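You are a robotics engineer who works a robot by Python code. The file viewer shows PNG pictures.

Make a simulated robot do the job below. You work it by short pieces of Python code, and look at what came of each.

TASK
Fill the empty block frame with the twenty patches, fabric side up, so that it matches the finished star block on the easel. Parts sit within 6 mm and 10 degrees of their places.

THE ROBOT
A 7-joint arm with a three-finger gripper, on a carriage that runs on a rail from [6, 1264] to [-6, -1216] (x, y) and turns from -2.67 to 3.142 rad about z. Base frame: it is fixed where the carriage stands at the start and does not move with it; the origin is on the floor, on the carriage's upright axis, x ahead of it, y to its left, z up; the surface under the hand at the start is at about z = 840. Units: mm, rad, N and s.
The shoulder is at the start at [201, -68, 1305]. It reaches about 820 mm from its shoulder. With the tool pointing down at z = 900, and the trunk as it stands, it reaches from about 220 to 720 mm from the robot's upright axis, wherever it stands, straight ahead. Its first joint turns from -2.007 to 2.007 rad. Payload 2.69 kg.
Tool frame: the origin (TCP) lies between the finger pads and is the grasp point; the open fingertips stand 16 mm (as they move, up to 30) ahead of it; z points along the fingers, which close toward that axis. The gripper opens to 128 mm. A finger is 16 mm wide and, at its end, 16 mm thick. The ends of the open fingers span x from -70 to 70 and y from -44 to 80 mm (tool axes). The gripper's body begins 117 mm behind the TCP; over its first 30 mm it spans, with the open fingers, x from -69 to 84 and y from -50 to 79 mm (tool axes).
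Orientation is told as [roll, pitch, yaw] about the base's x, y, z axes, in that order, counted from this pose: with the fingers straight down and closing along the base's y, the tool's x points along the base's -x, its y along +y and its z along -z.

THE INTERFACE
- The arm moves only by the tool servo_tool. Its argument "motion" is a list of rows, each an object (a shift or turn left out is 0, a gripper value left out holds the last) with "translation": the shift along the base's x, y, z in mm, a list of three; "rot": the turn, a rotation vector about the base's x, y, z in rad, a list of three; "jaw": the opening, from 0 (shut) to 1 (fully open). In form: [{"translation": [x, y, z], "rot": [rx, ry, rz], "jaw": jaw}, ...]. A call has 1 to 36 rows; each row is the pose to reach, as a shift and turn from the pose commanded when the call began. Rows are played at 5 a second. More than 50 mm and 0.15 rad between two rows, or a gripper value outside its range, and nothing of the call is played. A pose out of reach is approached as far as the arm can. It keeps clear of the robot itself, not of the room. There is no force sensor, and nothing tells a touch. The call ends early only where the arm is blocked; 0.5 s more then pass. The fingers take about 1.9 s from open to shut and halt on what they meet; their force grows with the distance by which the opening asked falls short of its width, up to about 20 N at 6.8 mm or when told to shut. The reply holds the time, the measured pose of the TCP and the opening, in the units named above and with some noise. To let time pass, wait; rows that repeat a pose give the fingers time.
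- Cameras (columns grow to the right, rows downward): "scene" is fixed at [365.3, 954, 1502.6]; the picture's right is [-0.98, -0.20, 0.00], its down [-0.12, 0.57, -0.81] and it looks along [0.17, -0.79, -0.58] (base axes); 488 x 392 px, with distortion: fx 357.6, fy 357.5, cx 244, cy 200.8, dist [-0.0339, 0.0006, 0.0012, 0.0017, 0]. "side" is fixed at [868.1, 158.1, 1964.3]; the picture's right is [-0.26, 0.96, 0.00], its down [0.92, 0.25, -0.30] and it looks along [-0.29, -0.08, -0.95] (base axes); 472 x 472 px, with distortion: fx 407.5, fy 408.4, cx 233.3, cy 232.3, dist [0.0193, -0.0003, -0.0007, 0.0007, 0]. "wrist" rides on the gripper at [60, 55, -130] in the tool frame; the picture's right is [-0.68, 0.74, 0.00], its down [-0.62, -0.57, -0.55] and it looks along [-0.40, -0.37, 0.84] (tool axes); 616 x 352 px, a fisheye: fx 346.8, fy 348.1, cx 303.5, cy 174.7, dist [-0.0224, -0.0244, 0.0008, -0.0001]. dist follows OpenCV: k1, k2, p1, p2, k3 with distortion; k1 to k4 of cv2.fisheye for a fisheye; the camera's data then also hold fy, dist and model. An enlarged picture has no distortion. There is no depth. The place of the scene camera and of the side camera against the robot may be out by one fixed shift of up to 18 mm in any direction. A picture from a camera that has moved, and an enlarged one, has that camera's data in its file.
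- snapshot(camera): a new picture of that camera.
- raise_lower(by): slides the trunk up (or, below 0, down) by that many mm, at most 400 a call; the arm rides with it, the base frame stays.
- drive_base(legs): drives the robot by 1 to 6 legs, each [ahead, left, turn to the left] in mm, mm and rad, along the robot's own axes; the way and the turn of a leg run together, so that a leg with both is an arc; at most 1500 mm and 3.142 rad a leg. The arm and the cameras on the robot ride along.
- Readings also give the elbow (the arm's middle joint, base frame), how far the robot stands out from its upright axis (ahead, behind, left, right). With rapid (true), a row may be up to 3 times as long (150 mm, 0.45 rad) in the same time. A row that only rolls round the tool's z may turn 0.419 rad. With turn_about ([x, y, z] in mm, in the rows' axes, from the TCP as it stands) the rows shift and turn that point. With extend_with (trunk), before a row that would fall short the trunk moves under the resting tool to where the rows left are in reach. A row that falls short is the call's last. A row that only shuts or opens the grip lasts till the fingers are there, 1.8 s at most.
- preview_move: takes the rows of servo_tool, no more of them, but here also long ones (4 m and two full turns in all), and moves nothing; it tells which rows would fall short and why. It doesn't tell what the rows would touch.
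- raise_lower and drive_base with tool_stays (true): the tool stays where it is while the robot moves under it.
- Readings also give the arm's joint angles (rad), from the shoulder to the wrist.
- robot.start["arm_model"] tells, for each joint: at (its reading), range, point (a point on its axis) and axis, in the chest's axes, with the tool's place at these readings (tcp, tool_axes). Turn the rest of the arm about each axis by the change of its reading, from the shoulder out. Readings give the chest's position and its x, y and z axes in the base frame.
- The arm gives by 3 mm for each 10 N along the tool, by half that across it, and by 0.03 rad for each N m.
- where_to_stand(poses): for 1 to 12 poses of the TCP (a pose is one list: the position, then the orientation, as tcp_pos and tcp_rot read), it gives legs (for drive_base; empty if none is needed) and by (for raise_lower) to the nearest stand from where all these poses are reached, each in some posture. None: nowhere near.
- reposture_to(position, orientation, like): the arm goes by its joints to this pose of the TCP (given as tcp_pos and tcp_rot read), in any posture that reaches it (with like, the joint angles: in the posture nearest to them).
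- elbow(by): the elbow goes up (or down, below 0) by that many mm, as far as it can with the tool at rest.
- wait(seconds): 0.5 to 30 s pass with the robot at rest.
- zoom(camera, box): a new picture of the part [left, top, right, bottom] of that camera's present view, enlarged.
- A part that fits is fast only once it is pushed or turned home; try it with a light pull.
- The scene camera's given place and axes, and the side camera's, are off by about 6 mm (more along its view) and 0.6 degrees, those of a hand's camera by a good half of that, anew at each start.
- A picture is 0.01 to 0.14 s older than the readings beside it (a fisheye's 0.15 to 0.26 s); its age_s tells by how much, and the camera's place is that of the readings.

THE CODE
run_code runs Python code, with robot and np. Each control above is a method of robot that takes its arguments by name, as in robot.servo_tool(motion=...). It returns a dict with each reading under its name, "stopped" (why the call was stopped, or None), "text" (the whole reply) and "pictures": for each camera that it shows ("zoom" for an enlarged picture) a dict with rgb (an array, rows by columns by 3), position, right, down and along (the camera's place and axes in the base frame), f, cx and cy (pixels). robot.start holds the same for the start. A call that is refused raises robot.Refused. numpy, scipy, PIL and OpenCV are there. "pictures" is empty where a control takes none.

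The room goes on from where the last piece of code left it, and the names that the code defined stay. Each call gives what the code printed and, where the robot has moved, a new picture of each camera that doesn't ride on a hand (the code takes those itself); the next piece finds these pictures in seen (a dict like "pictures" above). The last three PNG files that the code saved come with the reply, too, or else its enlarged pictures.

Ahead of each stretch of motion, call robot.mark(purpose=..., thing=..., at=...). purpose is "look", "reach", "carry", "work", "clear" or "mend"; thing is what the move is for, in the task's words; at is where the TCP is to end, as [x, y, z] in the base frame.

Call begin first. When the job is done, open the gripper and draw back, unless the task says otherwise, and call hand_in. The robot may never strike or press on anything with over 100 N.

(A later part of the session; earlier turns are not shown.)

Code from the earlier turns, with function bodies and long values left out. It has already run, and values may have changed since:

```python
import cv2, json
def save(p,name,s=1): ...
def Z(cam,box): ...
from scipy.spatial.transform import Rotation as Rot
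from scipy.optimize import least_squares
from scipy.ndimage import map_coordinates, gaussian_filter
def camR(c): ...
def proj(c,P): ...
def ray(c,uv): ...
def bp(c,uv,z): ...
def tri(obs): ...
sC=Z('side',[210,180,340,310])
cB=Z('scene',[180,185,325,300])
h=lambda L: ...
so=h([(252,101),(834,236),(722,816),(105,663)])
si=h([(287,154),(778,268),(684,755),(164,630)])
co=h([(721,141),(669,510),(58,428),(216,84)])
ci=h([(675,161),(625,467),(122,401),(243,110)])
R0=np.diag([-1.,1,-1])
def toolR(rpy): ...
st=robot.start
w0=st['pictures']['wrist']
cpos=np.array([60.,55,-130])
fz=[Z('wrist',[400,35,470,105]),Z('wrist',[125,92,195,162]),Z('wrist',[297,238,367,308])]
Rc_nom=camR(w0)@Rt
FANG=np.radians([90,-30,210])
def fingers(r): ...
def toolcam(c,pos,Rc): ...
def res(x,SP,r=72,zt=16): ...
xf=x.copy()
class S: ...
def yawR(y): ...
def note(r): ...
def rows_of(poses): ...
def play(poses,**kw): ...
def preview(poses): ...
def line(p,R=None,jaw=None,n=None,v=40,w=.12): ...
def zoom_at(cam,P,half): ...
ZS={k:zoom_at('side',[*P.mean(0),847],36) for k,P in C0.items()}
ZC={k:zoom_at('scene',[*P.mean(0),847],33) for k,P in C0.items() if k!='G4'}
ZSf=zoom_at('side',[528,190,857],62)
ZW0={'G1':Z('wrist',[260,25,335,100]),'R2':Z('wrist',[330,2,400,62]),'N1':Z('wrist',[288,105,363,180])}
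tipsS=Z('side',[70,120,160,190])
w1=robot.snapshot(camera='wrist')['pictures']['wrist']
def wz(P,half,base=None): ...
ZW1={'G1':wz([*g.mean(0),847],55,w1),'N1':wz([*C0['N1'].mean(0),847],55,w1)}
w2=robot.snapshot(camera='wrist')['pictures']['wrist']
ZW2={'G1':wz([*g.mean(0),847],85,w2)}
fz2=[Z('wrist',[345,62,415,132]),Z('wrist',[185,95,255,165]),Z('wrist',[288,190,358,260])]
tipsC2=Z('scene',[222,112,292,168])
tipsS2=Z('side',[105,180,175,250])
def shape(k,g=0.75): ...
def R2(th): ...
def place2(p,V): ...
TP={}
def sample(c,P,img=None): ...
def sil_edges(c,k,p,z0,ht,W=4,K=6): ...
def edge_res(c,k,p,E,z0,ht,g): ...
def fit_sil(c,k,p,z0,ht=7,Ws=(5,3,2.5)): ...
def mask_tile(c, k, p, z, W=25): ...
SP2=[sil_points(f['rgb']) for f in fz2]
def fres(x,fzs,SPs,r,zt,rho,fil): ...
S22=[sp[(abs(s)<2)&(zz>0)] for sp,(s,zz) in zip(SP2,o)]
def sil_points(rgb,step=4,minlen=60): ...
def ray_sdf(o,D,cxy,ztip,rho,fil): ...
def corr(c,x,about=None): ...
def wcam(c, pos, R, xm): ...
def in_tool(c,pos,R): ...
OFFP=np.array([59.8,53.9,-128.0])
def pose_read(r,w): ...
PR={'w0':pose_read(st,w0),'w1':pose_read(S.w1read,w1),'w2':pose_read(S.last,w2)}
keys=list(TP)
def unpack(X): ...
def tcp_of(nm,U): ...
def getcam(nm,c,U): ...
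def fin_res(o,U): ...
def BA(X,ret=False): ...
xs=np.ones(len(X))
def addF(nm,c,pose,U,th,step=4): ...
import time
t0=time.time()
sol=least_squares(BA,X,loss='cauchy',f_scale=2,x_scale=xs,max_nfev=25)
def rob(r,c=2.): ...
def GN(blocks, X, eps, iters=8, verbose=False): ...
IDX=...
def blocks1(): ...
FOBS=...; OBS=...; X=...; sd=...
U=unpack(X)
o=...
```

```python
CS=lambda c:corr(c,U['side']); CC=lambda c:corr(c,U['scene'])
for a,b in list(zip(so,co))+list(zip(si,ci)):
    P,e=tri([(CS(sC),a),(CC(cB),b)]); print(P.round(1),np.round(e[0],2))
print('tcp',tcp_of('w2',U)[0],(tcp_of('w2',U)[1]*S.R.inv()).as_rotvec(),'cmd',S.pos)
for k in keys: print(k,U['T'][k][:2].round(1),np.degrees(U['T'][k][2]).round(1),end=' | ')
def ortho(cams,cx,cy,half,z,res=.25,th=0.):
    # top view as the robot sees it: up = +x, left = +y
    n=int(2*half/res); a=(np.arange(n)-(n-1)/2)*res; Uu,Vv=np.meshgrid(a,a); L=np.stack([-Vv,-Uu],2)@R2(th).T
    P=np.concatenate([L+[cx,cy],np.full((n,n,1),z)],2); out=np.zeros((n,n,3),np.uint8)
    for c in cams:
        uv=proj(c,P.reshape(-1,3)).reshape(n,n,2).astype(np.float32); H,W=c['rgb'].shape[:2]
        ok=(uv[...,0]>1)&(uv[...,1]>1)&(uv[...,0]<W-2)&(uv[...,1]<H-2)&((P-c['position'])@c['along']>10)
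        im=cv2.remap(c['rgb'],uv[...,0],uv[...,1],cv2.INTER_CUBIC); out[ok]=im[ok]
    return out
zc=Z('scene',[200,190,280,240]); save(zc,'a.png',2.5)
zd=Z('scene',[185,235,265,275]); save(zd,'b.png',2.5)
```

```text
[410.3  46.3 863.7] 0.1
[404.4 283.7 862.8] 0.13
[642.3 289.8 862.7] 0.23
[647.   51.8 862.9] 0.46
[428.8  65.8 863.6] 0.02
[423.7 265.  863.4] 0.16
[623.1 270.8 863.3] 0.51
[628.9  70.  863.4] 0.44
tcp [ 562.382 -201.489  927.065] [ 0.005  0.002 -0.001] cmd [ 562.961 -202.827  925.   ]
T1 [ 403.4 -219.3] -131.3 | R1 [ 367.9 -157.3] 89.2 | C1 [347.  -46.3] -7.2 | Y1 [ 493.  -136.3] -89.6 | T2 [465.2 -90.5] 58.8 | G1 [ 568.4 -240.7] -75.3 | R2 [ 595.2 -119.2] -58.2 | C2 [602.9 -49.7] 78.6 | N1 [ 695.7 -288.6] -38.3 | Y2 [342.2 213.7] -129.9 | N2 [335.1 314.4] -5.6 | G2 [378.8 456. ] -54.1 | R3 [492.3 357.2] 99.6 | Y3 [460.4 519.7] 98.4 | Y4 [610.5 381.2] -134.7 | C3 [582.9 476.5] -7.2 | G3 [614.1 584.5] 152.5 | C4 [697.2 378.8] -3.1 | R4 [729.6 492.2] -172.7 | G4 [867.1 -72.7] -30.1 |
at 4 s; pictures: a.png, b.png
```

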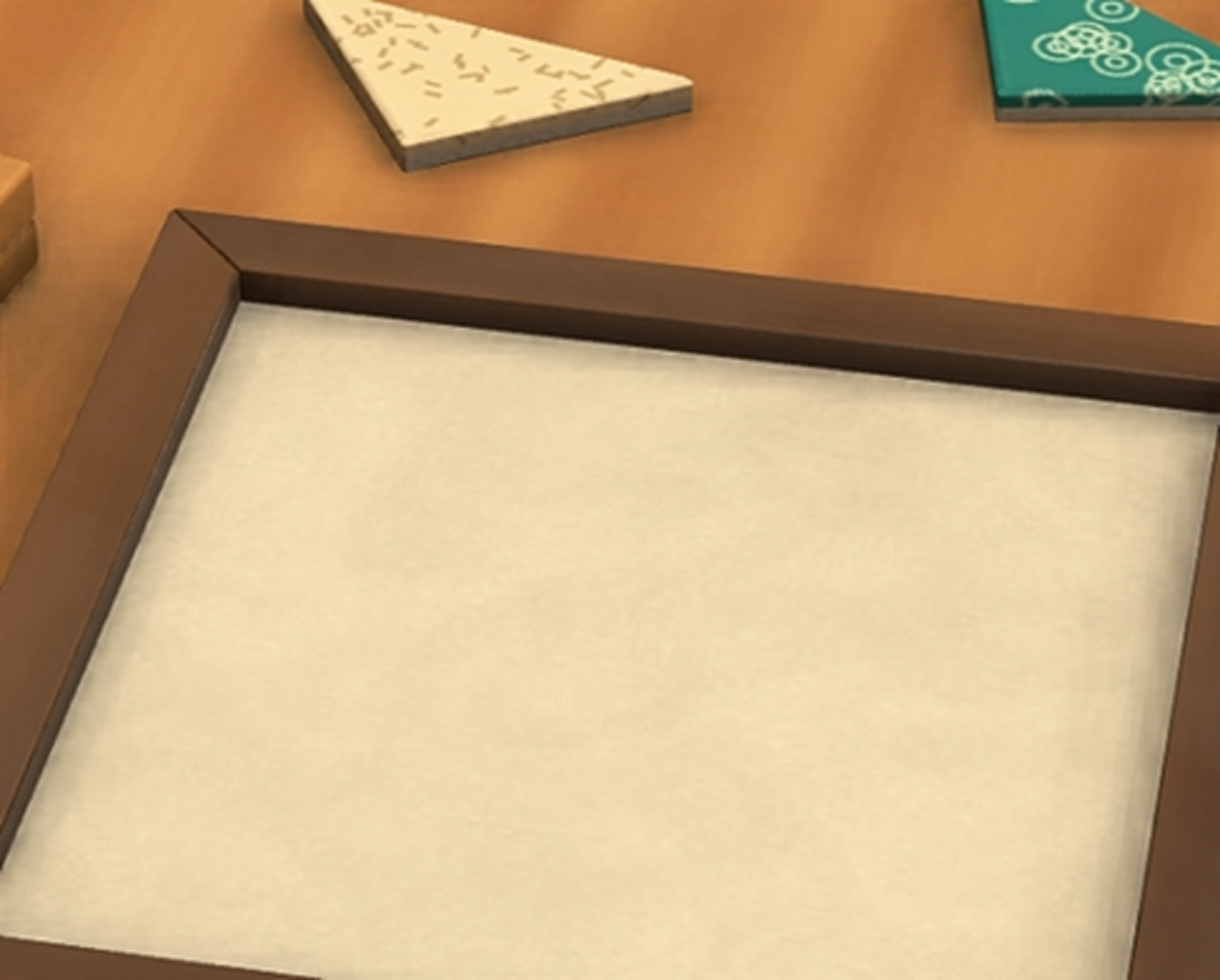

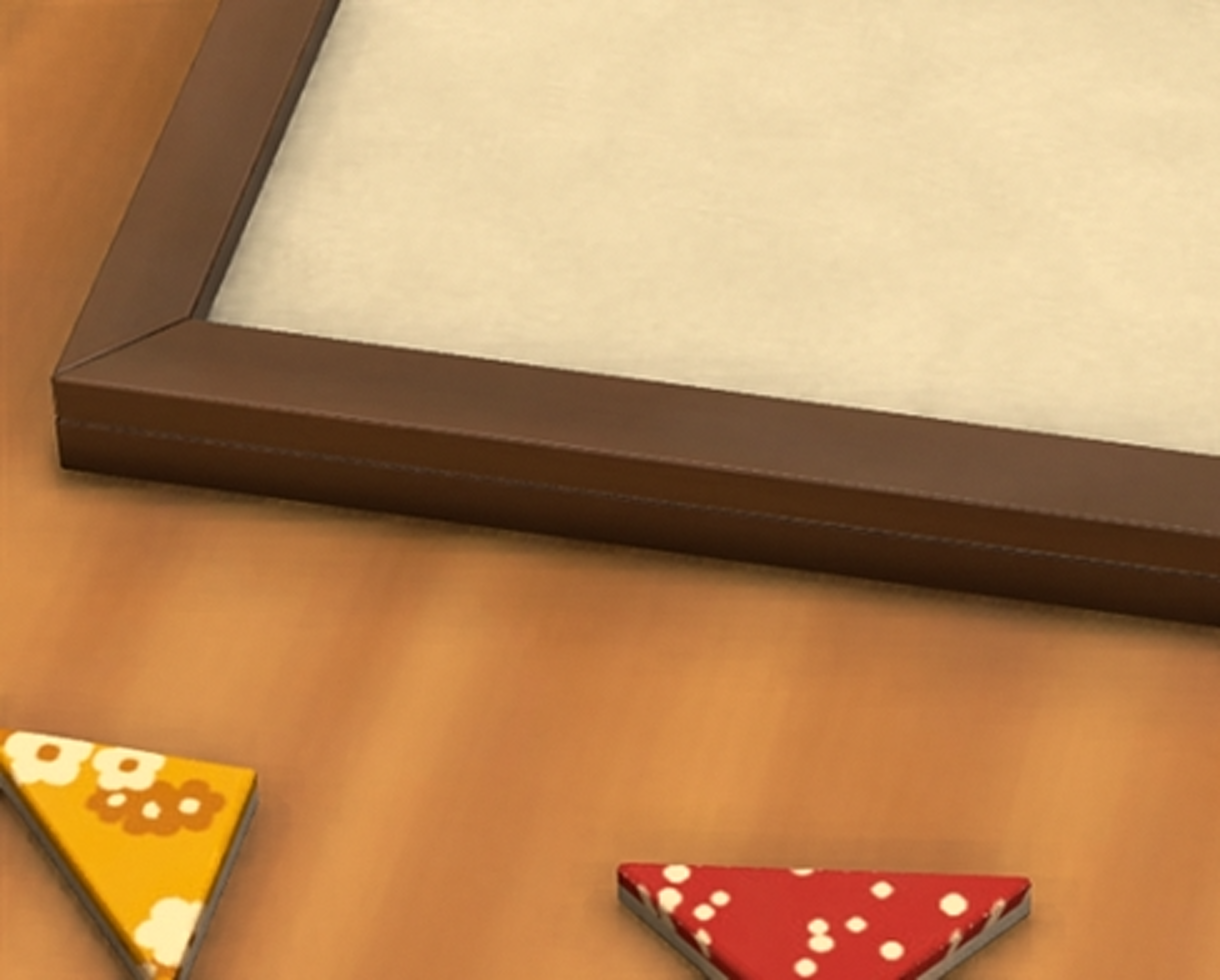

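```python
Z0=U['z0']; HT=U['ht']; XM=U['m'].copy(); RHO=U['rho']; FIL=U['fil']; TOP=8.0
T={k:v.copy() for k,v in U['T'].items()}
FN=np.array([[1,0],[0,1],[-1,0],[0,-1.]])
def frame_edges(c,F,W=2.5,K=12,kinds=('in','out'),occ=None):
    # F = x,y,th,a,b,ztop,zfloor ; rows: side, kind(0 inner top,1 inner foot,2 outer top), u, v
    out=[]; Nw=FN@R2(F[2]).T; ss=np.linspace(-W,W,101)
    for i,n in enumerate(Nw):
        t=np.array([-n[1],n[0]]); dc=(c['position'][:2]-F[:2])@n
        lst=[]
        if 'in' in kinds: lst.append((1,F[3],F[6]) if dc<F[3] else (0,F[3],F[5]))
        if 'out' in kinds and dc<F[4]: lst.append((2,F[4],F[5]))
        for kind,off,z in lst:
            for j in range(K):
                ts=(off-4)*(2*(j+np.linspace(0,1,9))/K-1)
                Pxy=F[:2]+ts[:,None,None]*t+(off+ss)[None,:,None]*n; P=np.concatenate([Pxy,np.full(Pxy.shape[:2]+(1,),z)],2)
                col,ok,uv=sample(c,P)
                if not ok.all(): continue
                if occ is not None and occ(P[::4,::50].reshape(-1,3)).any(): continue
                pr=np.median(col,0); L=pr.sum(1); L=L[::-1] if kind==2 else L
                gk=-np.gradient(gaussian_filter(L,1.5)); m=gk[8:-8].argmax()+8
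                dark=pr[min(100,m+14)] if kind!=2 else pr[::-1][min(100,m+14)]
                if L[max(0,m-14)]-L[min(100,m+14)]<45 or not(dark[0]>dark[1]>=dark[2]-2) or dark.sum()>330: continue
                w=np.maximum(gk[m-7:m+8]-.4*gk[m],0); s=(np.arange(m-7,m+8)*w).sum()/w.sum()
                if kind==2: s=100-s
                out.append((i,kind,*[np.interp(s,np.arange(101),uv[4,:,a]) for a in range(2)]))
    return np.array(out).reshape(-1,4)
def frame_res(c,F,E):
    Nw=FN@R2(F[2]).T; i=E[:,0].astype(int); kd=E[:,1]; D=ray(c,E[:,2:]); z=np.where(kd==1,F[6],F[5])
    P=c['position']+D*((z-c['position'][2])/D[:,2])[:,None]
    return ((P[:,:2]-F[:2])*Nw[i]).sum(1)-np.where(kd==2,F[4],F[3])
F=np.array([526.1,167.9,np.radians(1.4),100,119.5,863.3,854])
fc=[CS(ZSf),CS(sC),CC(cB),CC(zc),CC(zd)]
for W in (4,3):
    EE=[frame_edges(c,F,W) for c in fc]
    sol=least_squares(lambda F:np.concatenate([frame_res(c,F,E) for c,E in zip(fc,EE) if len(E)]),F,loss='cauchy',f_scale=.3); F=sol.x
    print(F,np.degrees(F[2]),[len(E) for E in EE],np.median(abs(sol.fun)))
for c,E in zip(fc,EE):
    r=frame_res(c,F,E); print({(int(a),int(b)):round(float(np.median(r[(E[:,0]==a)&(E[:,1]==b)])),2) for a,b in set(map(tuple,E[:,:2]))})
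TRES=.25; ta=np.arange(-52,52.01,TRES); TX,TY=np.meshgrid(ta,ta)
def local_view(c,p,z):
    P=np.stack([TX,TY],2)@R2(p[2]).T+p[:2]; col,ok,_=sample(c,np.concatenate([P,np.full(TX.shape+(1,),z)],2)); return col,ok
ims={k:local_view(CS(ZS[k]),T[k],Z0+TOP)[0] for k in keys}
sk=sorted(keys); grid=np.vstack([np.hstack([ims[k][:,100:] for k in sk[i:i+5]]) for i in range(0,20,5)]); save(grid.astype(np.uint8),'a.png'); print(sk)
```

```text
[526.409 167.777   0.025 100.224 119.74  863.551 856.207] 1.4505067745259341 [78, 78, 66, 41, 19] 0.06978201353501845
[526.409 167.768   0.025 100.214 119.749 863.516 856.269] 1.4549497092042147 [84, 84, 66, 43, 18] 0.07864758606177702
{(1, 2): 0.0, (2, 1): 0.24, (0, 0): -0.01, (3, 1): -0.05, (1, 1): 0.03, (2, 2): -0.04, (3, 2): 0.03}
{(1, 2): -0.08, (2, 1): 0.23, (0, 0): -0.08, (3, 1): -0.02, (1, 1): -0.04, (2, 2): -0.02, (3, 2): 0.09}
{(0, 1): 0.24, (3, 1): 0.03, (2, 0): -0.15, (0, 2): 0.19, (1, 0): -0.05, (3, 2): 0.1}
{(0, 1): 0.03, (3, 1): -0.25, (2, 0): -0.02, (0, 2): -0.11, (1, 0): 0.11, (3, 2): -0.19}
{(0, 1): 0.05, (1, 0): -0.06, (0, 2): -0.05}
['C1', 'C2', 'C3', 'C4', 'G1', 'G2', 'G3', 'G4', 'N1', 'N2', 'R1', 'R2', 'R3', 'R4', 'T1', 'T2', 'Y1', 'Y2', 'Y3', 'Y4']
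at 4 s; pictures: a.png
```

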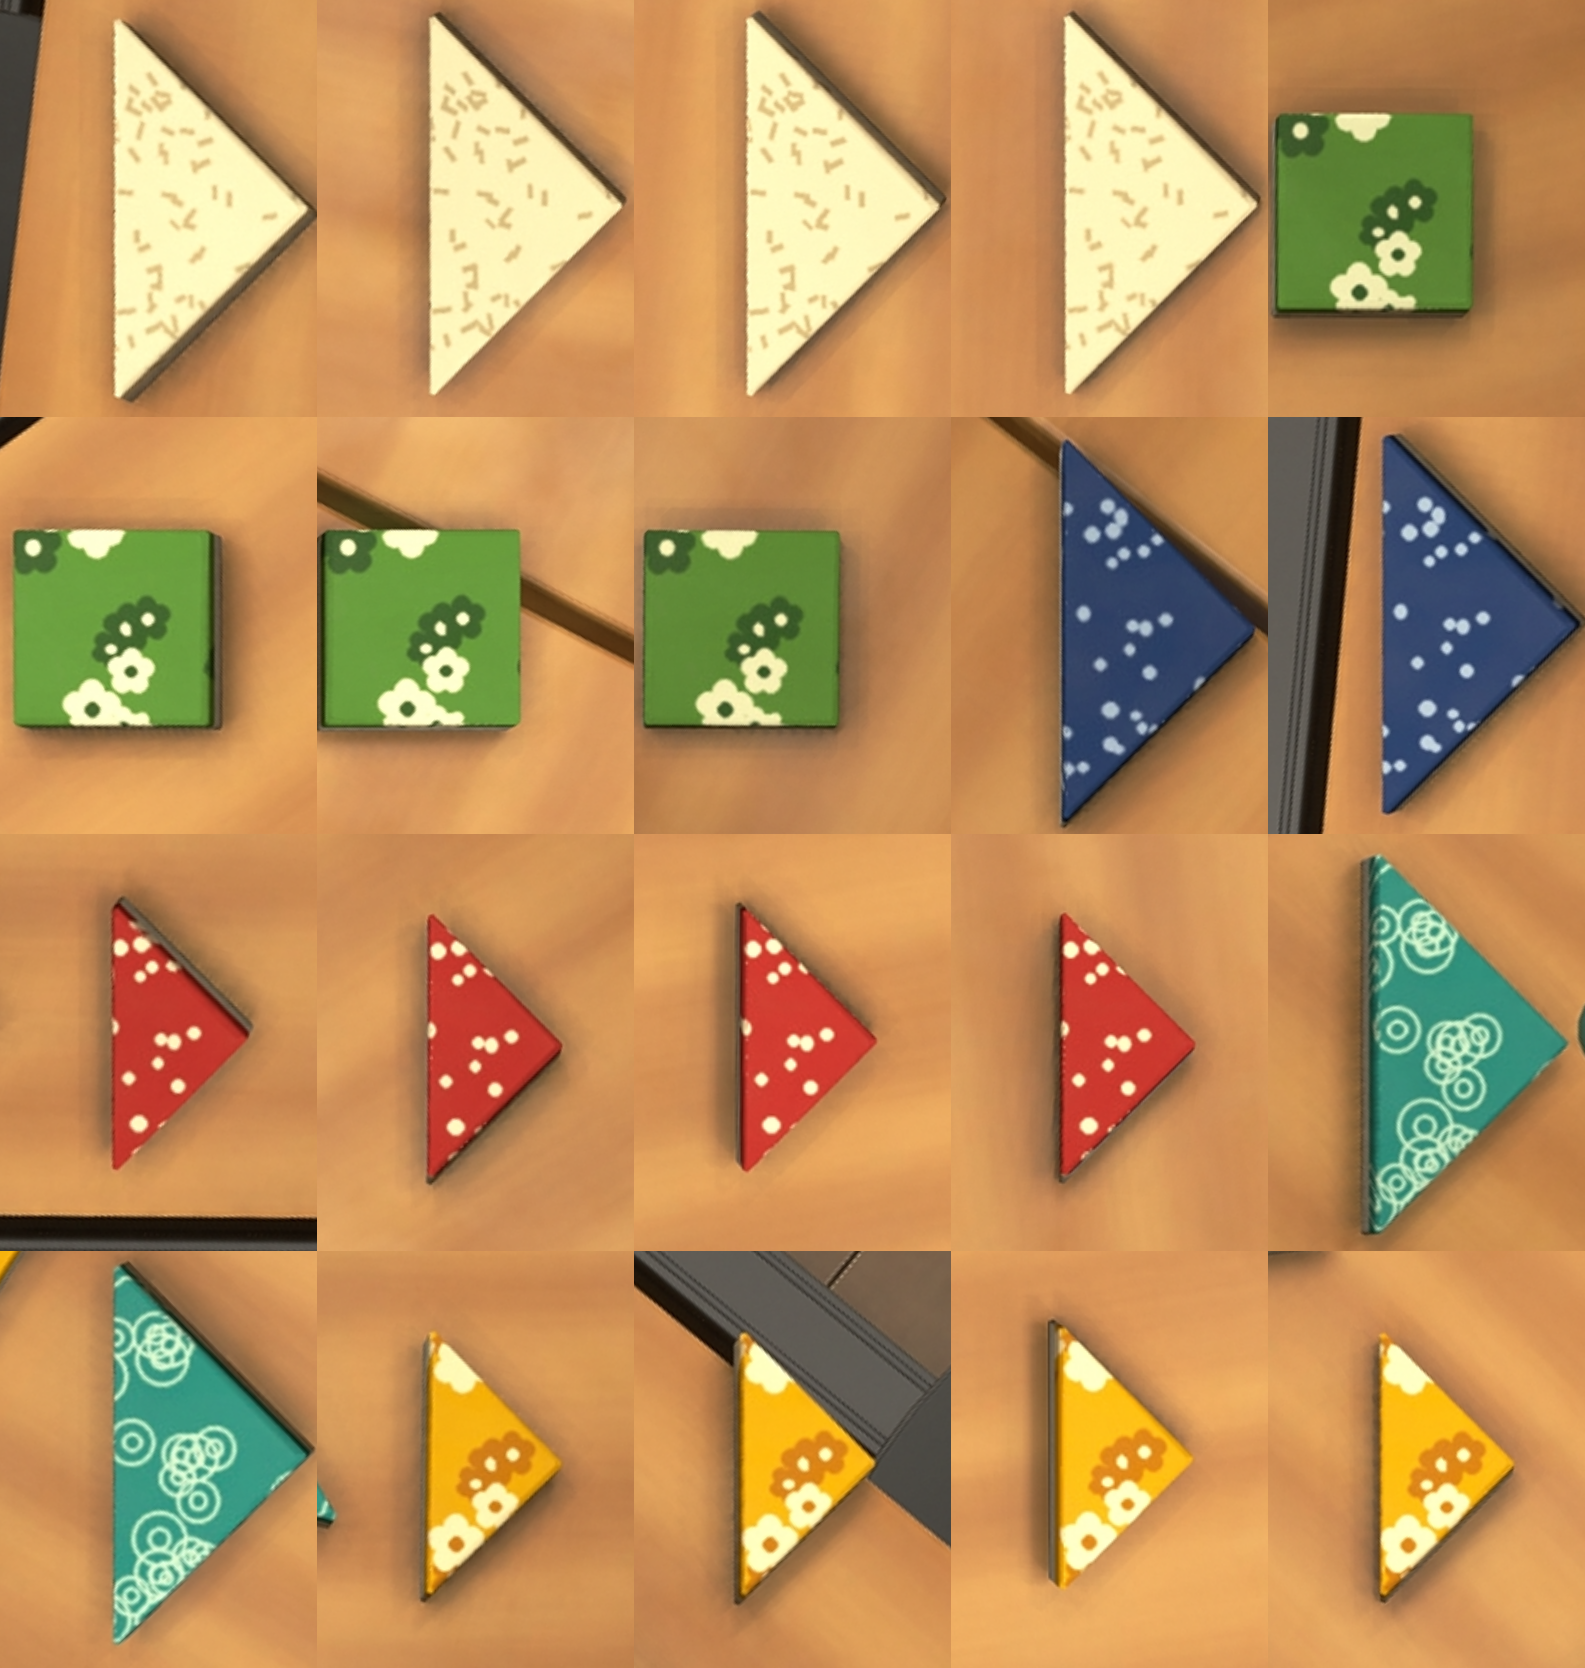

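```python
S.err=tcp_of('w2',U)[0]-S.pos
from scipy.special import comb
def ztip(op):
    r=op/2+8; return 30-72+np.sqrt(72**2-(r-29.4)**2)
def bez(C,t):
    n=len(C)-1; B=np.stack([comb(n,i)*t**i*(1-t)**(n-i) for i in range(n+1)],1); return B@np.array(C,float)
def timed(P,RV,J,v=45,w=.14,acc=22,vend=3,v0=6):
    # P: dense positions, RV: dense turn vectors (from S.R), J: dense jaw -> rows with eased speed
    dP=np.linalg.norm(np.diff(P,axis=0),axis=1); dR=np.linalg.norm(np.diff(RV,axis=0),axis=1)
    ds=np.maximum(dP,dR*v/w)+1e-6; s=np.r_[0,np.cumsum(ds)]; sm=(s[1:]+s[:-1])/2
    sp=np.minimum(v,np.minimum(np.sqrt(v0**2+2*acc*sm),np.sqrt(vend**2+2*acc*.7*(s[-1]-sm))))
    tt=np.r_[0,np.cumsum(ds/sp)]; n=int(max(2,np.ceil(tt[-1]))); out=[]
    for q in np.linspace(0,tt[-1],n+1)[1:]:
        f=lambda A:np.array([np.interp(q,tt,A[:,a]) for a in range(3)])
        out.append((f(P),Rot.from_rotvec(f(RV))*S.R,float(np.interp(q,tt,J))))
    return out
tt_=np.linspace(0,1,400)
def down(p,R,jaw=None,**kw):
    # from hover: finish the sideways part early, end straight down
    p=np.array(p,float); rv=(R*S.R.inv()).as_rotvec(); dz=S.pos[2]-p[2]; jaw=S.jaw if jaw is None else jaw
    P=bez([S.pos,p+[0,0,dz*.8],p+[0,0,dz*.55],p+[0,0,dz*.3],p],tt_); s=bez([[0],[1],[1],[1],[1]],tt_)
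    return timed(P,s*rv,S.jaw+(jaw-S.jaw)*s[:,0],**{'v':25,'acc':10,'vend':2,**kw})
def unit(deg): return np.array([np.cos(np.radians(deg)),np.sin(np.radians(deg))])
yaw=np.degrees(T['G1'][2])+90
goal=np.r_[T['G1'][:2]+18.3*unit(90+yaw),Z0+2.8+ztip(56)]
print(goal,yaw,ztip(56),ztip(73))
robot.mark(purpose='reach',thing='green square patch',at=[float(v) for v in goal])
ps=down(goal-S.err,yawR(yaw)); ps.append((ps[-1][0],ps[-1][1],54/128))
print(len(ps)); r=play(ps)
wg=robot.snapshot(camera='wrist')['pictures']['wrist']; save(wg,'a.png',2)
cg=Z('scene',[222,128,288,180]); save(cg,'b.png',2.5)
```

```text
[ 563.694 -223.015  875.078] 14.74614788158749 29.696861856011523 28.398792603282615
6
t 6.3 cmd [ 564.3 -224.4  873. ] read-cmd [3.2 0.5 3.8] [-0.01  -0.024  0.003] open 54.3 q [ 0.48 -0.08  0.86  1.74 -0.16  0.61 -0.8 ] stopped None
at 7 s; pictures: scene, side, a.png, b.png
```

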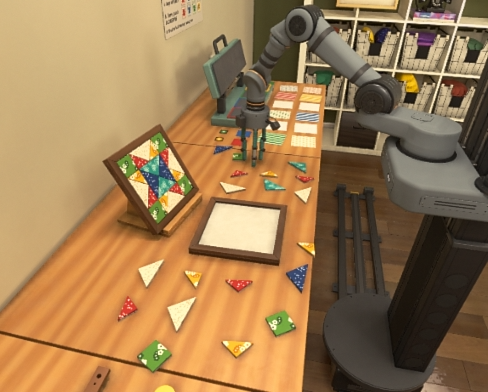

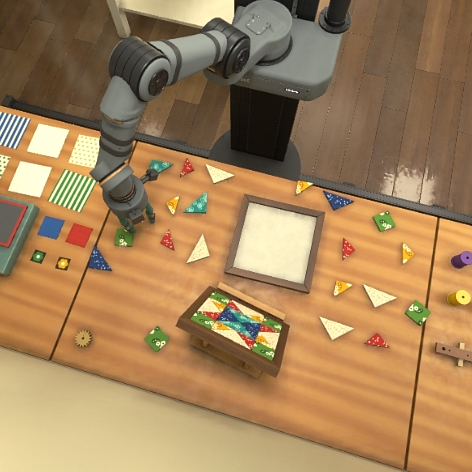

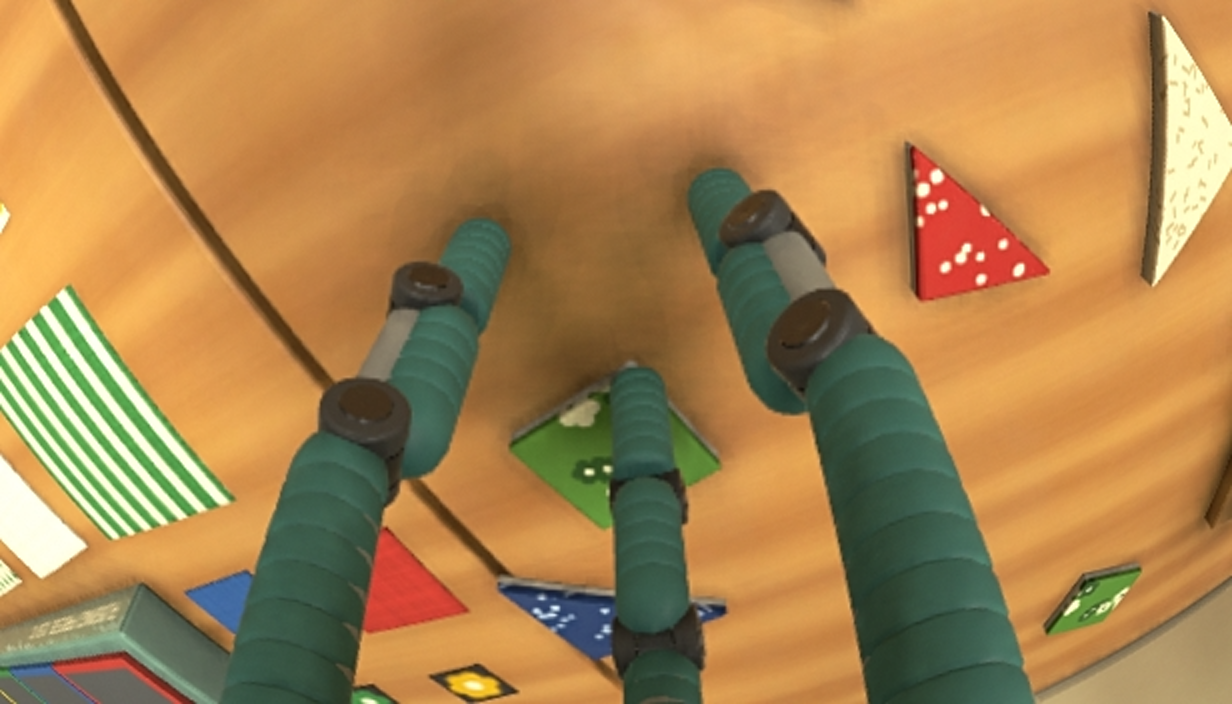

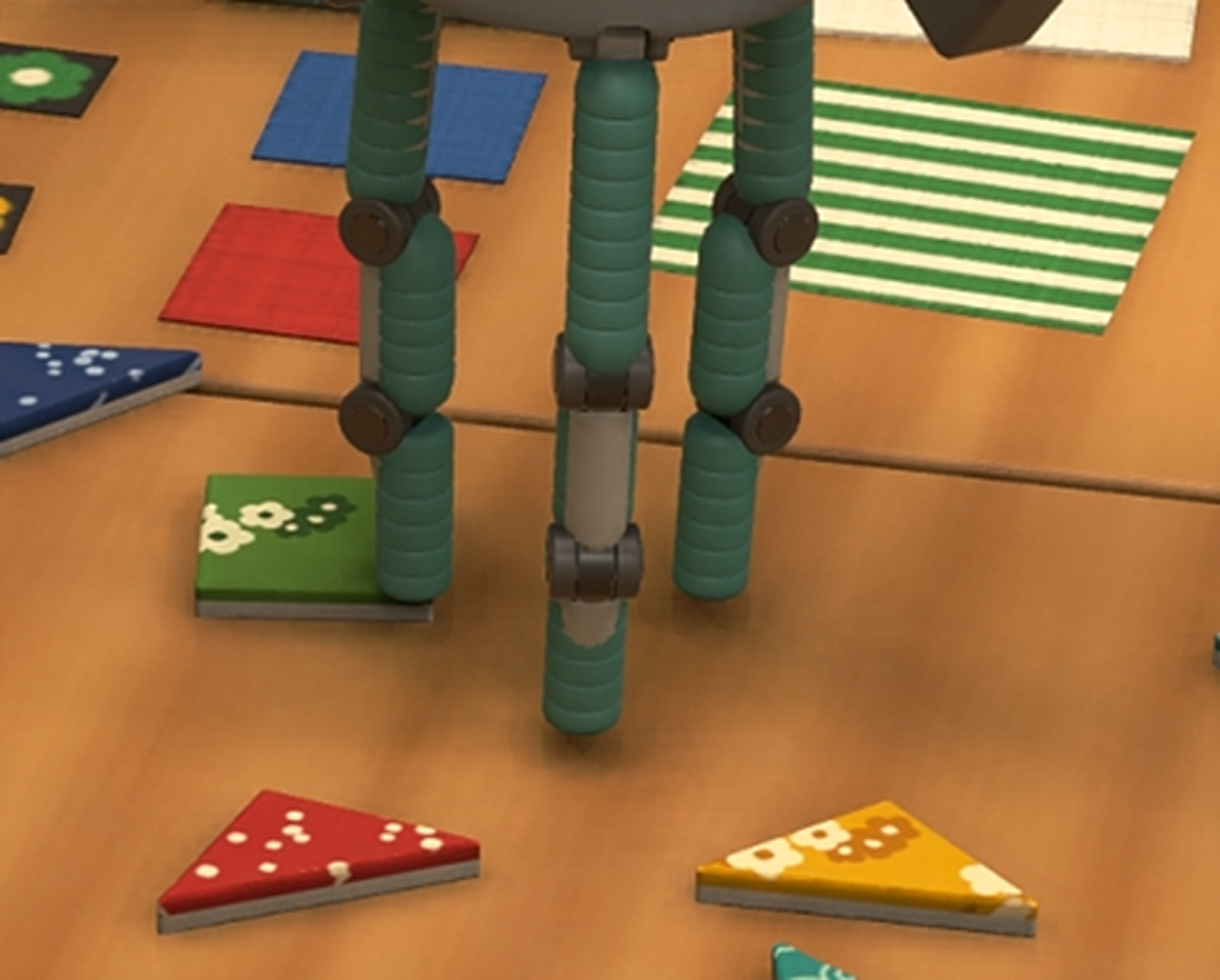

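```python
print(r['text'])
for p in ps: print(p[0].round(1),round(p[2],3))
fz3=[Z('wrist',[328,72,398,142]),Z('wrist',[203,100,273,170]),Z('wrist',[285,172,355,242])]
wR2=Z('wrist',[440,60,535,160]); wG1=Z('wrist',[245,165,370,275]); wG4=Z('wrist',[515,270,580,325]); wN1=Z('wrist',[240,275,370,340])
sg=Z('side',[100,190,170,260])
PR['w3']=pose_read(r,wg)
def views(x): return PR['w3'][0]+x[:3],Rot.from_rotvec(x[3:6])*PR['w3'][1]
x=np.zeros(6)
for it in range(3):
    EE=[(c,k,sil_edges(wcam(c,*views(x),XM),k,T[k],Z0,HT,5 if it==0 else 3)) for c,k in ((wR2,'R2'),(wG4,'G4'),(wN1,'N1'))]
    pts=sil_points(cg['rgb'],2); ct=in_tool(CC(cg),*views(x)); FF=[]
    for j in range(3):
        s,zz=ray_sdf(ct['position'],ray(ct,pts),fingers(35.1)[j],ztip(54.3),RHO,FIL); FF.append(pts[(abs(s)<(3 if it==0 else 1))&(zz>8)])
    def f(x):
        o=[edge_res(wcam(c,*views(x),XM),k,T[k],E,Z0,HT,.75)/.3 for c,k,E in EE if len(E)]
        ct=in_tool(CC(cg),*views(x))
        o+=[ray_sdf(ct['position'],ray(ct,p),fingers(35.1)[j],ztip(54.3),RHO,FIL)[0]/.5 for j,p in enumerate(FF) if len(p)]
        return np.r_[rob(np.concatenate(o)),x/[1,1,1,.003,.003,.003]]
    sol=least_squares(f,x,x_scale=[1,1,1,.003,.003,.003]); x=sol.x; print(x,[len(e[2]) for e in EE],[len(p) for p in FF],np.std(sol.fun))
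p3,R3_=views(x); print(p3,(R3_*S.R.inv()).as_rotvec())
tips=p3+np.c_[fingers(35.1),np.full(3,ztip(54.3))]@(R3_.as_matrix()@R0).T; print(tips,tips[:,2]-Z0)
for j,c in enumerate(fz3):
    ct=toolcam(c,cpos+XM[:3],Rc_nom@Rot.from_rotvec(XM[3:6]).as_matrix().T); pts=sil_points(c['rgb'],4); D=ray(ct,pts)
    s,zz=ray_sdf(ct['position'],D,fingers(35.1)[j],29.7,RHO,FIL); D=D[(abs(s)<3)&(zz>8)]
    sol=least_squares(lambda y:ray_sdf(ct['position'],D,fingers(y[0])[j],y[1],RHO,FIL)[0],[35,29.7],loss='soft_l1',f_scale=.1); print(j,sol.x,len(D),np.std(sol.fun))
save(np.hstack([f['rgb'] for f in fz3]),'a.png'); save(sg,'b.png',2)
```

```text
t: 6.3
tcp_pos: [567.5, -223.9, 876.8]
tcp_rot: [-0.016, -0.021, 0.261]
opening: 54.3
joint angles: [0.475, -0.082, 0.86, 1.735, -0.159, 0.606, -0.805]
elbow: [420.1, -164.3, 1335.8]
joints allow a turn about the tool's z of: [4.014, -2.269]
trunk travel left (down, up): [-792.0, 198.0]
robot x, y, heading: [2.9, -1.1, 0.01]
stands out: [626.0, 218.0, 1475.0, 1427.0]
chest position: [-1.3, 0.4, 1175.9]
chest axes: [[1.0, 0.0, 0.0004], [0.0, 1.0, -0.0002], [-0.0004, 0.0002, 1.0]]
[ 563.5 -211.3  919.9] 0.57
[ 564.1 -221.9  905.5] 0.57
[ 564.3 -224.2  888.8] 0.57
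[ 564.3 -224.4  877.9] 0.57
[ 564.3 -224.4  873. ] 0.57
[ 564.3 -224.4  873. ] 0.422
[-0.731 -0.214  0.509 -0.001  0.001 -0.002] [18, 24, 11] [16, 19, 16] 0.7744870194481621
[-0.743 -0.24   0.477 -0.     0.001 -0.002] [18, 24, 11] [15, 19, 17] 0.6717972817124709
[-0.741 -0.239  0.484 -0.     0.001 -0.002] [18, 24, 11] [15, 19, 17] 0.6751845117679924
[ 566.747 -223.904  878.365] [-0.011 -0.023  0.001]
[[ 558.462 -190.29   848.039]
 [ 542.547 -248.964  848.288]
 [ 601.304 -233.4    849.487]] [5.457 5.707 6.905]
0 [35.312 29.002] 2 7.949196856316121e-13
numpy/_core/_methods.py:222: RuntimeWarning: Degrees of freedom <= 0 for slice
  ret = _var(a, axis=axis, dtype=dtype, out=out, ddof=ddof,
numpy/_core/_methods.py:180: RuntimeWarning: invalid value encountered in divide
  arrmean = um.true_divide(arrmean, div, out=arrmean,
numpy/_core/_methods.py:214: RuntimeWarning: invalid value encountered in scalar divide
  ret = ret.dtype.type(ret / rcount)
1 [35.  29.7] 0 nan
2 [34.611 28.788] 10 0.019545919431190995
at 7 s; pictures: a.png, b.png
```

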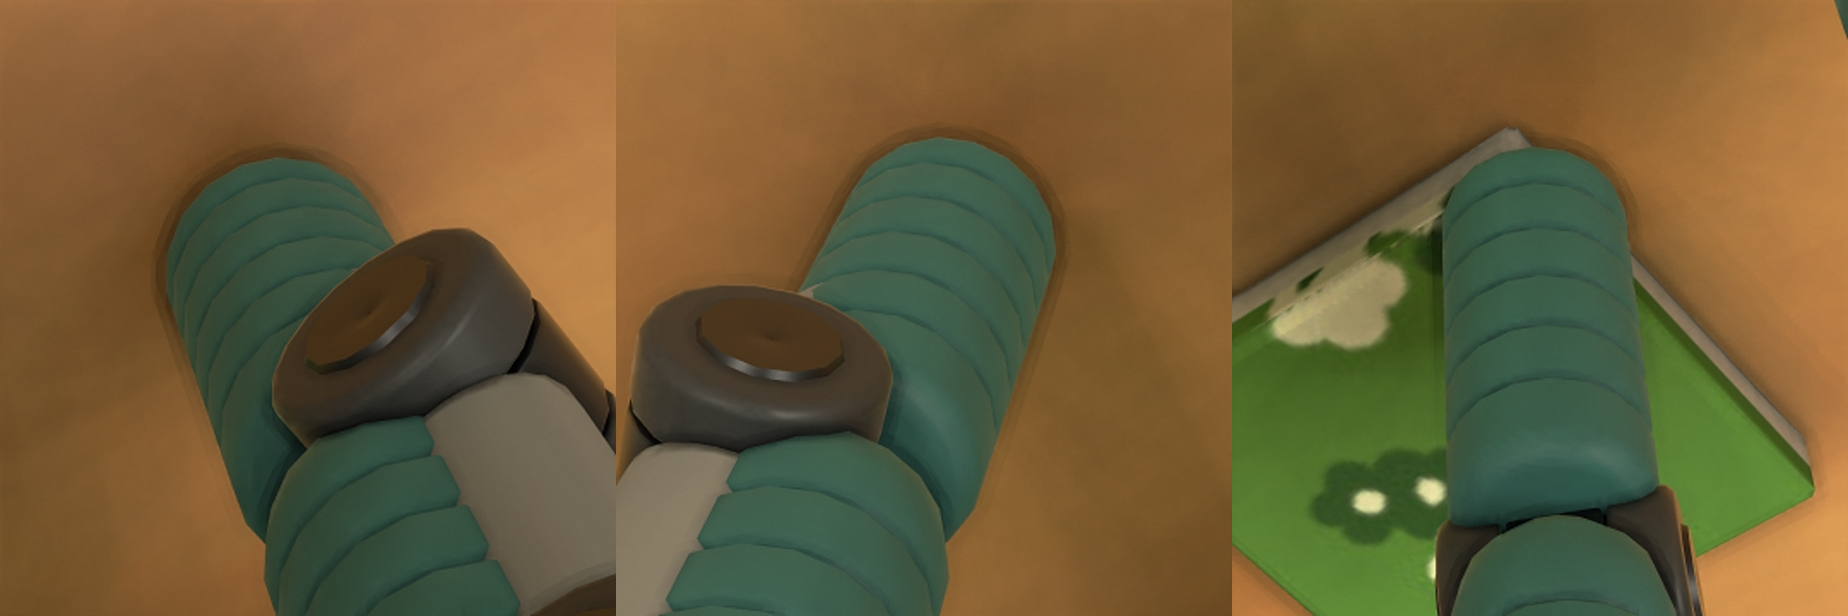

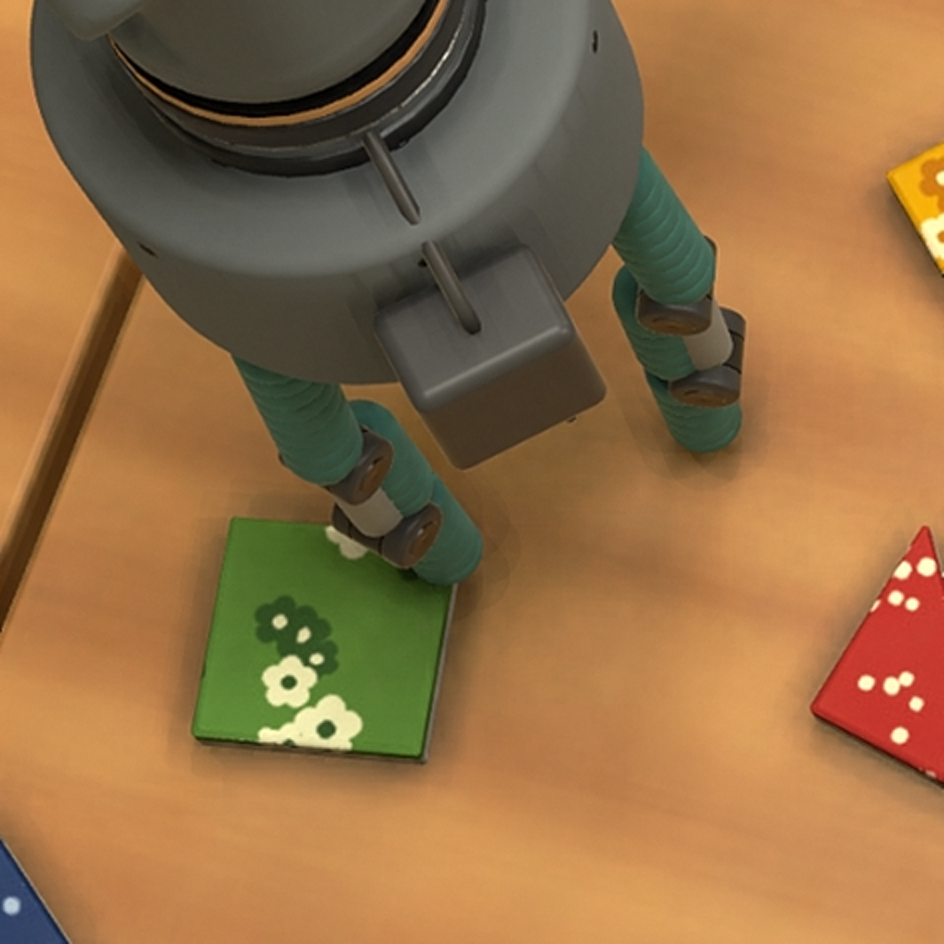

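```python
def gray(col,t):
    w={'G':[.6,.2,.2],'C':[0,.3,.7],'R':[0,.6,.4],'Y':[0,.6,.4],'T':[.6,.2,.2],'N':[.5,.5,0]}[t]; return col@np.array(w,np.float32)
def sdf_local(t,X=TX,Y=TY):
    N,d,V=shape(t); return (np.stack([X,Y],-1)@N.T-d).max(-1)
def mblur(I,m,s):
    m=m.astype(np.float32); return cv2.GaussianBlur(I*m,(0,0),s/TRES)/(cv2.GaussianBlur(m,(0,0),s/TRES)+1e-4)
TM={}
for t in 'GCRYTN':
    TM[t]=np.mean([gray(ims[k],t) for k in keys if k[0]==t],0).astype(np.float32)
def occluder(cam_pos,pos,R,op,margin=1.):
    Rt=R.as_matrix()@R0; r=op/2+8; zt=ztip(op); caps=[]
    for a in FANG:
        e=np.array([np.cos(a),np.sin(a),0]); z=np.array([0,0,1.])
        caps+=[(r*e+(zt-6)*z,r*e+(zt-88)*z,8.7),((r+10)*e+(zt-44)*z,(r+10)*e+(zt-45)*z,13),((r+10)*e+(zt-45)*z,(r+10)*e+(zt-90)*z,8),((r+10)*e+(zt-90)*z,(r+10)*e+(zt-91)*z,14),((r+7)*e+(zt-90)*z,36*e-125*z,12)]
    caps=[(pos+Rt@a,pos+Rt@b,q+margin) for a,b,q in caps]
    def occ(P):
        D=P-cam_pos; L=np.linalg.norm(D,axis=1); D=D/L[:,None]; out=np.zeros(len(P),bool)
        for a,b,q in caps:
            u=b-a; w=a-cam_pos; up=u-(D@u)[:,None]*D; wp=w-(D@w)[:,None]*D
            s=np.clip(-(up*wp).sum(1)/((up*up).sum(1)+1e-9),0,1); dist=np.linalg.norm(wp+s[:,None]*up,axis=1)
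            out|=(dist<q)&((D@w+s*(D@u))<L+3)
        return out
    return occ
def tileR(p): return Rot.from_rotvec([p[4],p[5],0]).as_matrix()@Rot.from_euler('z',p[2]).as_matrix()
def tilepts(p,XY): return np.c_[XY,np.zeros(len(XY))]@tileR(p).T+[p[0],p[1],p[3]]
def rectify(cams,p,t,occ):
    P=tilepts(p,np.c_[TX.ravel(),TY.ravel()]); I=np.zeros(TX.shape,np.float32); M=np.zeros(TX.shape,bool)
    for c in cams:
        uv=proj(c,P).reshape(*TX.shape,2).astype(np.float32); H,W=c['rgb'].shape[:2]
        ok=(uv[...,0]>1)&(uv[...,1]>1)&(uv[...,0]<W-2)&(uv[...,1]<H-2)&(((P-c['position'])@c['along']).reshape(TX.shape)>10)
        if not ok.any(): continue
        I[ok]=cv2.remap(gray(c['rgb'].astype(np.float32),t),uv[...,0],uv[...,1],cv2.INTER_LINEAR)[ok]; M|=ok
    if occ is not None:
        o=occ(P.reshape(*TX.shape,3)[::4,::4].reshape(-1,3)).reshape(TX[::4,::4].shape)
        M&=~(cv2.resize(o.astype(np.uint8),TX.shape[::-1],interpolation=cv2.INTER_NEAREST)>0)
    return I,M
def track(cams,t,p,occ=None,free=(0,1,2),search=0,asearch=0,sig=(.9,.45,.3),prior=None):
    # p = x,y,theta,z of top,tilt x,tilt y
    p=np.array(list(p)+[0,0][:6-len(p)],float); sd=sdf_local(t); o=cams[0]['position']
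    if search:
        I,M=rectify(cams,p,t,occ); hp=lambda I,M:(mblur(I,M,.7)-mblur(I,M,2.5))*M
        A=np.tanh(hp(np.log(I+10),M)/.08).astype(np.float32); B=np.tanh(hp(np.log(TM[t]+10),sd<-1.5)/.08).astype(np.float32); best=(-1e9,)
        A=cv2.resize(A[:-1,:-1],None,fx=.5,fy=.5,interpolation=cv2.INTER_AREA); B=cv2.resize(B[:-1,:-1],None,fx=.5,fy=.5,interpolation=cv2.INTER_AREA); n=int(search/.5); cc=(208-.5)/2
        Ap=cv2.copyMakeBorder(A,n,n,n,n,cv2.BORDER_CONSTANT,value=0)
        for a in np.arange(-asearch,asearch+.1,2.):
            Br=cv2.warpAffine(B,cv2.getRotationMatrix2D((cc,cc),-a,1),B.shape[::-1]); sc=cv2.matchTemplate(Ap,Br,cv2.TM_CCORR)
            if sc.max()>best[0]: i=np.unravel_index(sc.argmax(),sc.shape); best=(sc.max(),a,(i[1]-n)*.5,(i[0]-n)*.5)
        p[:2]+=R2(p[2])@best[2:]; p[2]+=np.radians(best[1])
    free=list(free); pr=p.copy(); info={}
    for s in sig:
        I,M=rectify(cams,p,t,occ); m=M&(sd<-1.6)
        if m.sum()<1500: return p,dict(ncc=0,area=0,sd=np.full(6,9.))
        Ib=mblur(I,m,s); Tb=mblur(TM[t],m,s*.7 if s<.4 else s); mm=cv2.erode(m.astype(np.uint8),np.ones((5,5),np.uint8))>0
        mm[1::2]=False; mm[:,1::2]=False; XY=np.c_[TX[mm],TY[mm]]; tv=Tb[mm]; Rp=tileR(p); c0=np.array([p[0],p[1],p[3]])
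        x_,y_=(XY/30).T; low=np.c_[np.ones(len(XY)),x_,y_,x_*x_,y_*y_,x_*y_]; Bs=np.c_[low,tv[:,None]*low[:,:3]/100]
        def look(q):
            D=tilepts(q,XY)-o; k=((c0-o)@Rp[:,2])/(D@Rp[:,2]); L=(o+D*k[:,None]-c0)@Rp
            return map_coordinates(Ib,[(L[:,1]+52)/TRES,(L[:,0]+52)/TRES],order=1)
        q=p.copy(); w=np.ones(len(tv)); eps=np.array([.1,.1,.004,.3,.01,.01])
        for it in range(6):
            v=look(q); J=[]
            for i in free:
                d=np.zeros(6); d[i]=eps[i]; J.append((look(q+d)-look(q-d))/(2*eps[i]))
            A=np.c_[np.array(J).T,-Bs]; co=np.linalg.lstsq(Bs*w[:,None],v*w,rcond=None)[0]; rr=v-Bs@co
            sc=max(1.5,3*np.median(abs(rr))*1.48); w=1/np.sqrt(1+(rr/sc)**2)
            Aw=A*w[:,None]/(sc*2); Hh=Aw.T@Aw; g=Aw.T@(rr*w/(sc*2))
            if prior is not None:
                pw=1/np.array(prior)[free]**2; Hh[range(len(free)),range(len(free))]+=pw; g[:len(free)]+=pw*(q-pr)[free]
            dx=-np.linalg.solve(Hh+1e-9*np.eye(len(Hh)),g); q[free]+=dx[:len(free)]
        v=look(q); a=v-low@np.linalg.lstsq(low,v,rcond=None)[0]; b=tv-low@np.linalg.lstsq(low,tv,rcond=None)[0]
        sdv=np.zeros(6); Cv=np.linalg.inv(Hh+1e-9*np.eye(len(Hh)))[:len(free),:len(free)]; sdv[free]=np.sqrt(np.diag(Cv))
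        info=dict(ncc=round(float(a@b/np.sqrt((a@a)*(b@b))),3),area=int(m.sum()*TRES**2),sd=sdv,XY=XY); p=q
    return p,info
def fmt(p): return '(%.2f %.2f %.2f° z%.2f tilt %.1f %.1f)'%(p[0],p[1],np.degrees(p[2]),p[3],np.degrees(p[4]),np.degrees(p[5]))
# check on earlier views
for nm,k,c in (('w2','G1',ZW2['G1']),('w2','C2',ZW2['C2']),('w1','G1',ZW1['G1']),('w1','N1',ZW1['N1'])):
    cam=getcam(nm,c,U); occ=occluder(cam['position'],*tcp_of(nm,U),73.1 if nm=='w2' else 128); t0=time.time()
    p,i=track([cam],k[0],[*(T[k]+[2,-2,.05]),Z0+TOP],occ,search=6,asearch=6); print(k,T[k],np.degrees(T[k][2]).round(2),fmt(p),i['ncc'],i['area'],round(time.time()-t0,1))
    p,i=track([cam],k[0],p,occ,free=range(4),sig=(.4,.3)); print('   z free',fmt(p),i['ncc'],i['sd'])
    p,i=track([cam],k[0],p,occ,free=range(6),sig=(.4,.3)); print('   all free',fmt(p),i['ncc'],i['sd'])
cam=wcam(wG1,p3,R3_,XM); occ=occluder(cam['position'],p3,R3_,54.3)
pa,i=track([cam],'G',[620,-255,np.radians(-80),Z0+TOP],occ,search=15,asearch=20); print(fmt(pa),i['ncc'])
pb,i=track([CS(sg)],'G',[620,-255,np.radians(-80),Z0+TOP],occluder(CS(sg)['position'],p3,R3_,54.3),search=15,asearch=20); print(fmt(pb),i['ncc'])
```

```text
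G1 [ 568.352 -240.712   -1.313] -75.25 (568.18 -240.91 -75.22° z850.58 tilt 0.0 0.0) 0.995 1733 0.8
   z free (568.26 -240.98 -75.22° z850.37 tilt 0.0 0.0) 0.995 [0.037 0.033 0.    0.09  0.    0.   ]
   all free (568.14 -240.87 -75.23° z850.70 tilt 0.5 0.1) 0.995 [0.063 0.058 0.001 0.166 0.002 0.002]
C2 [602.901 -49.712   1.372] 78.59 (602.68 -50.04 78.60° z850.58 tilt 0.0 0.0) 0.998 1958 0.9
   z free (602.76 -49.95 78.60° z850.44 tilt 0.0 0.0) 0.998 [0.031 0.034 0.    0.054 0.    0.   ]
   all free (602.74 -50.00 78.65° z850.48 tilt 0.1 0.0) 0.998 [0.042 0.054 0.001 0.089 0.001 0.001]
G1 [ 568.352 -240.712   -1.313] -75.25 (568.15 -240.95 -75.32° z850.58 tilt 0.0 0.0) 0.998 2047 0.8
   z free (568.37 -241.17 -75.30° z849.70 tilt 0.0 0.0) 0.998 [0.032 0.032 0.    0.125 0.    0.   ]
   all free (568.35 -241.15 -75.24° z849.78 tilt 0.8 -0.2) 0.998 [0.054 0.056 0.001 0.222 0.002 0.002]
N1 [ 695.692 -288.552   -0.668] -38.3 (695.08 -288.48 -38.45° z850.58 tilt 0.0 0.0) 0.997 1958 0.8
   z free (695.81 -288.98 -38.44° z849.37 tilt 0.0 0.0) 0.999 [0.033 0.022 0.    0.054 0.    0.   ]
   all free (695.82 -289.01 -38.36° z849.35 tilt 0.1 -0.0) 0.999 [0.033 0.025 0.001 0.059 0.001 0.001]
(624.85 -252.64 -79.76° z850.58 tilt 0.0 0.0) 0.979
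(625.18 -252.55 -79.90° z850.58 tilt 0.0 0.0) 0.995
at 7 s; pictures: none, as the robot has not moved
```

```python
def arc(p,R,jaw=None,h0=40,h1=40,jr=(.25,.7),**kw):
    p=np.array(p,float); rv=(R*S.R.inv()).as_rotvec(); jaw=S.jaw if jaw is None else jaw; z=np.array([0,0,1.])
    if 'turn' in kw: rv=np.array([0,0,np.radians(kw.pop('turn'))])
    P=bez([S.pos,S.pos+z*h0*.6,S.pos+z*h0,p+z*h1,p+z*h1*.5,p],tt_); s=bez([[0],[0],[0],[1],[1],[1]],tt_)
    return timed(P,s*rv,S.jaw+(jaw-S.jaw)*np.clip((tt_-jr[0])/(jr[1]-jr[0]),0,1),**kw)
def now():
    return S.pos+S.err,Rot.from_euler('xyz',S.last['tcp_rot'])
WB=dict(w0)
def wzoom(pts,pad=8):
    c=wcam(WB,*now(),XM); u=proj(c,pts); lo=u.min(0)-pad; hi=u.max(0)+pad
    box=[int(np.clip(lo[0],0,596)),int(np.clip(lo[1],0,332)),int(np.clip(hi[0],20,616)),int(np.clip(hi[1],20,352))]
    return Z('wrist',box)
def outline(k,p,z,grow=0):
    V=place2(p,shape(k,.75-grow)[2]); return np.c_[V,np.full(len(V),z)]
def see_tile(k,search=6,asearch=8):
    z=wzoom(outline(k,T[k],Z0+TOP,4)); pos,R=now(); c=wcam(z,pos,R,XM); occ=occluder(c['position'],pos,R,S.last['opening'])
    p,i=track([c],k[0],[*T[k],Z0+TOP],occ,search=search,asearch=asearch)
    p,i=track([c],k[0],p,occ,free=range(4),sig=(.4,.3))
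    print(k,'seen',fmt(p),'ncc',i['ncc'],'area',i['area'],'d',(p[:2]-T[k][:2]).round(1),np.degrees(p[2]-T[k][2]).round(1),'dz',round(p[3]-Z0-TOP,2)); S.z=z
    return p,i
T['G1']=pb[:3].copy()
yaw=np.degrees(T['G1'][2])+90
goal=np.r_[T['G1'][:2]+18.3*unit(90+yaw),Z0+2+ztip(56)]
robot.mark(purpose='mend',thing='green square patch',at=[float(v) for v in goal])
r=play(arc(goal+[0,0,20]-S.err,yawR(yaw),0.57,h0=35,h1=12,v=30,acc=12))
p,i=see_tile('G1'); save(S.z,'a.png',1.5)
```

```text
t 8.0 cmd [ 622.5 -235.9  892.2] read-cmd [-1.   1.5 -0.7] [0.001 0.004 0.005] open 73.0 q [ 0.44 -0.06  0.99  1.34 -0.26  0.96 -0.81] stopped None
G1 seen (624.37 -252.24 -79.86° z850.98 tilt 0.0 0.0) ncc 0.992 area 2028 d [-0.8  0.3] 0.0 dz 0.4
at 8 s; pictures: scene, side, a.png
```

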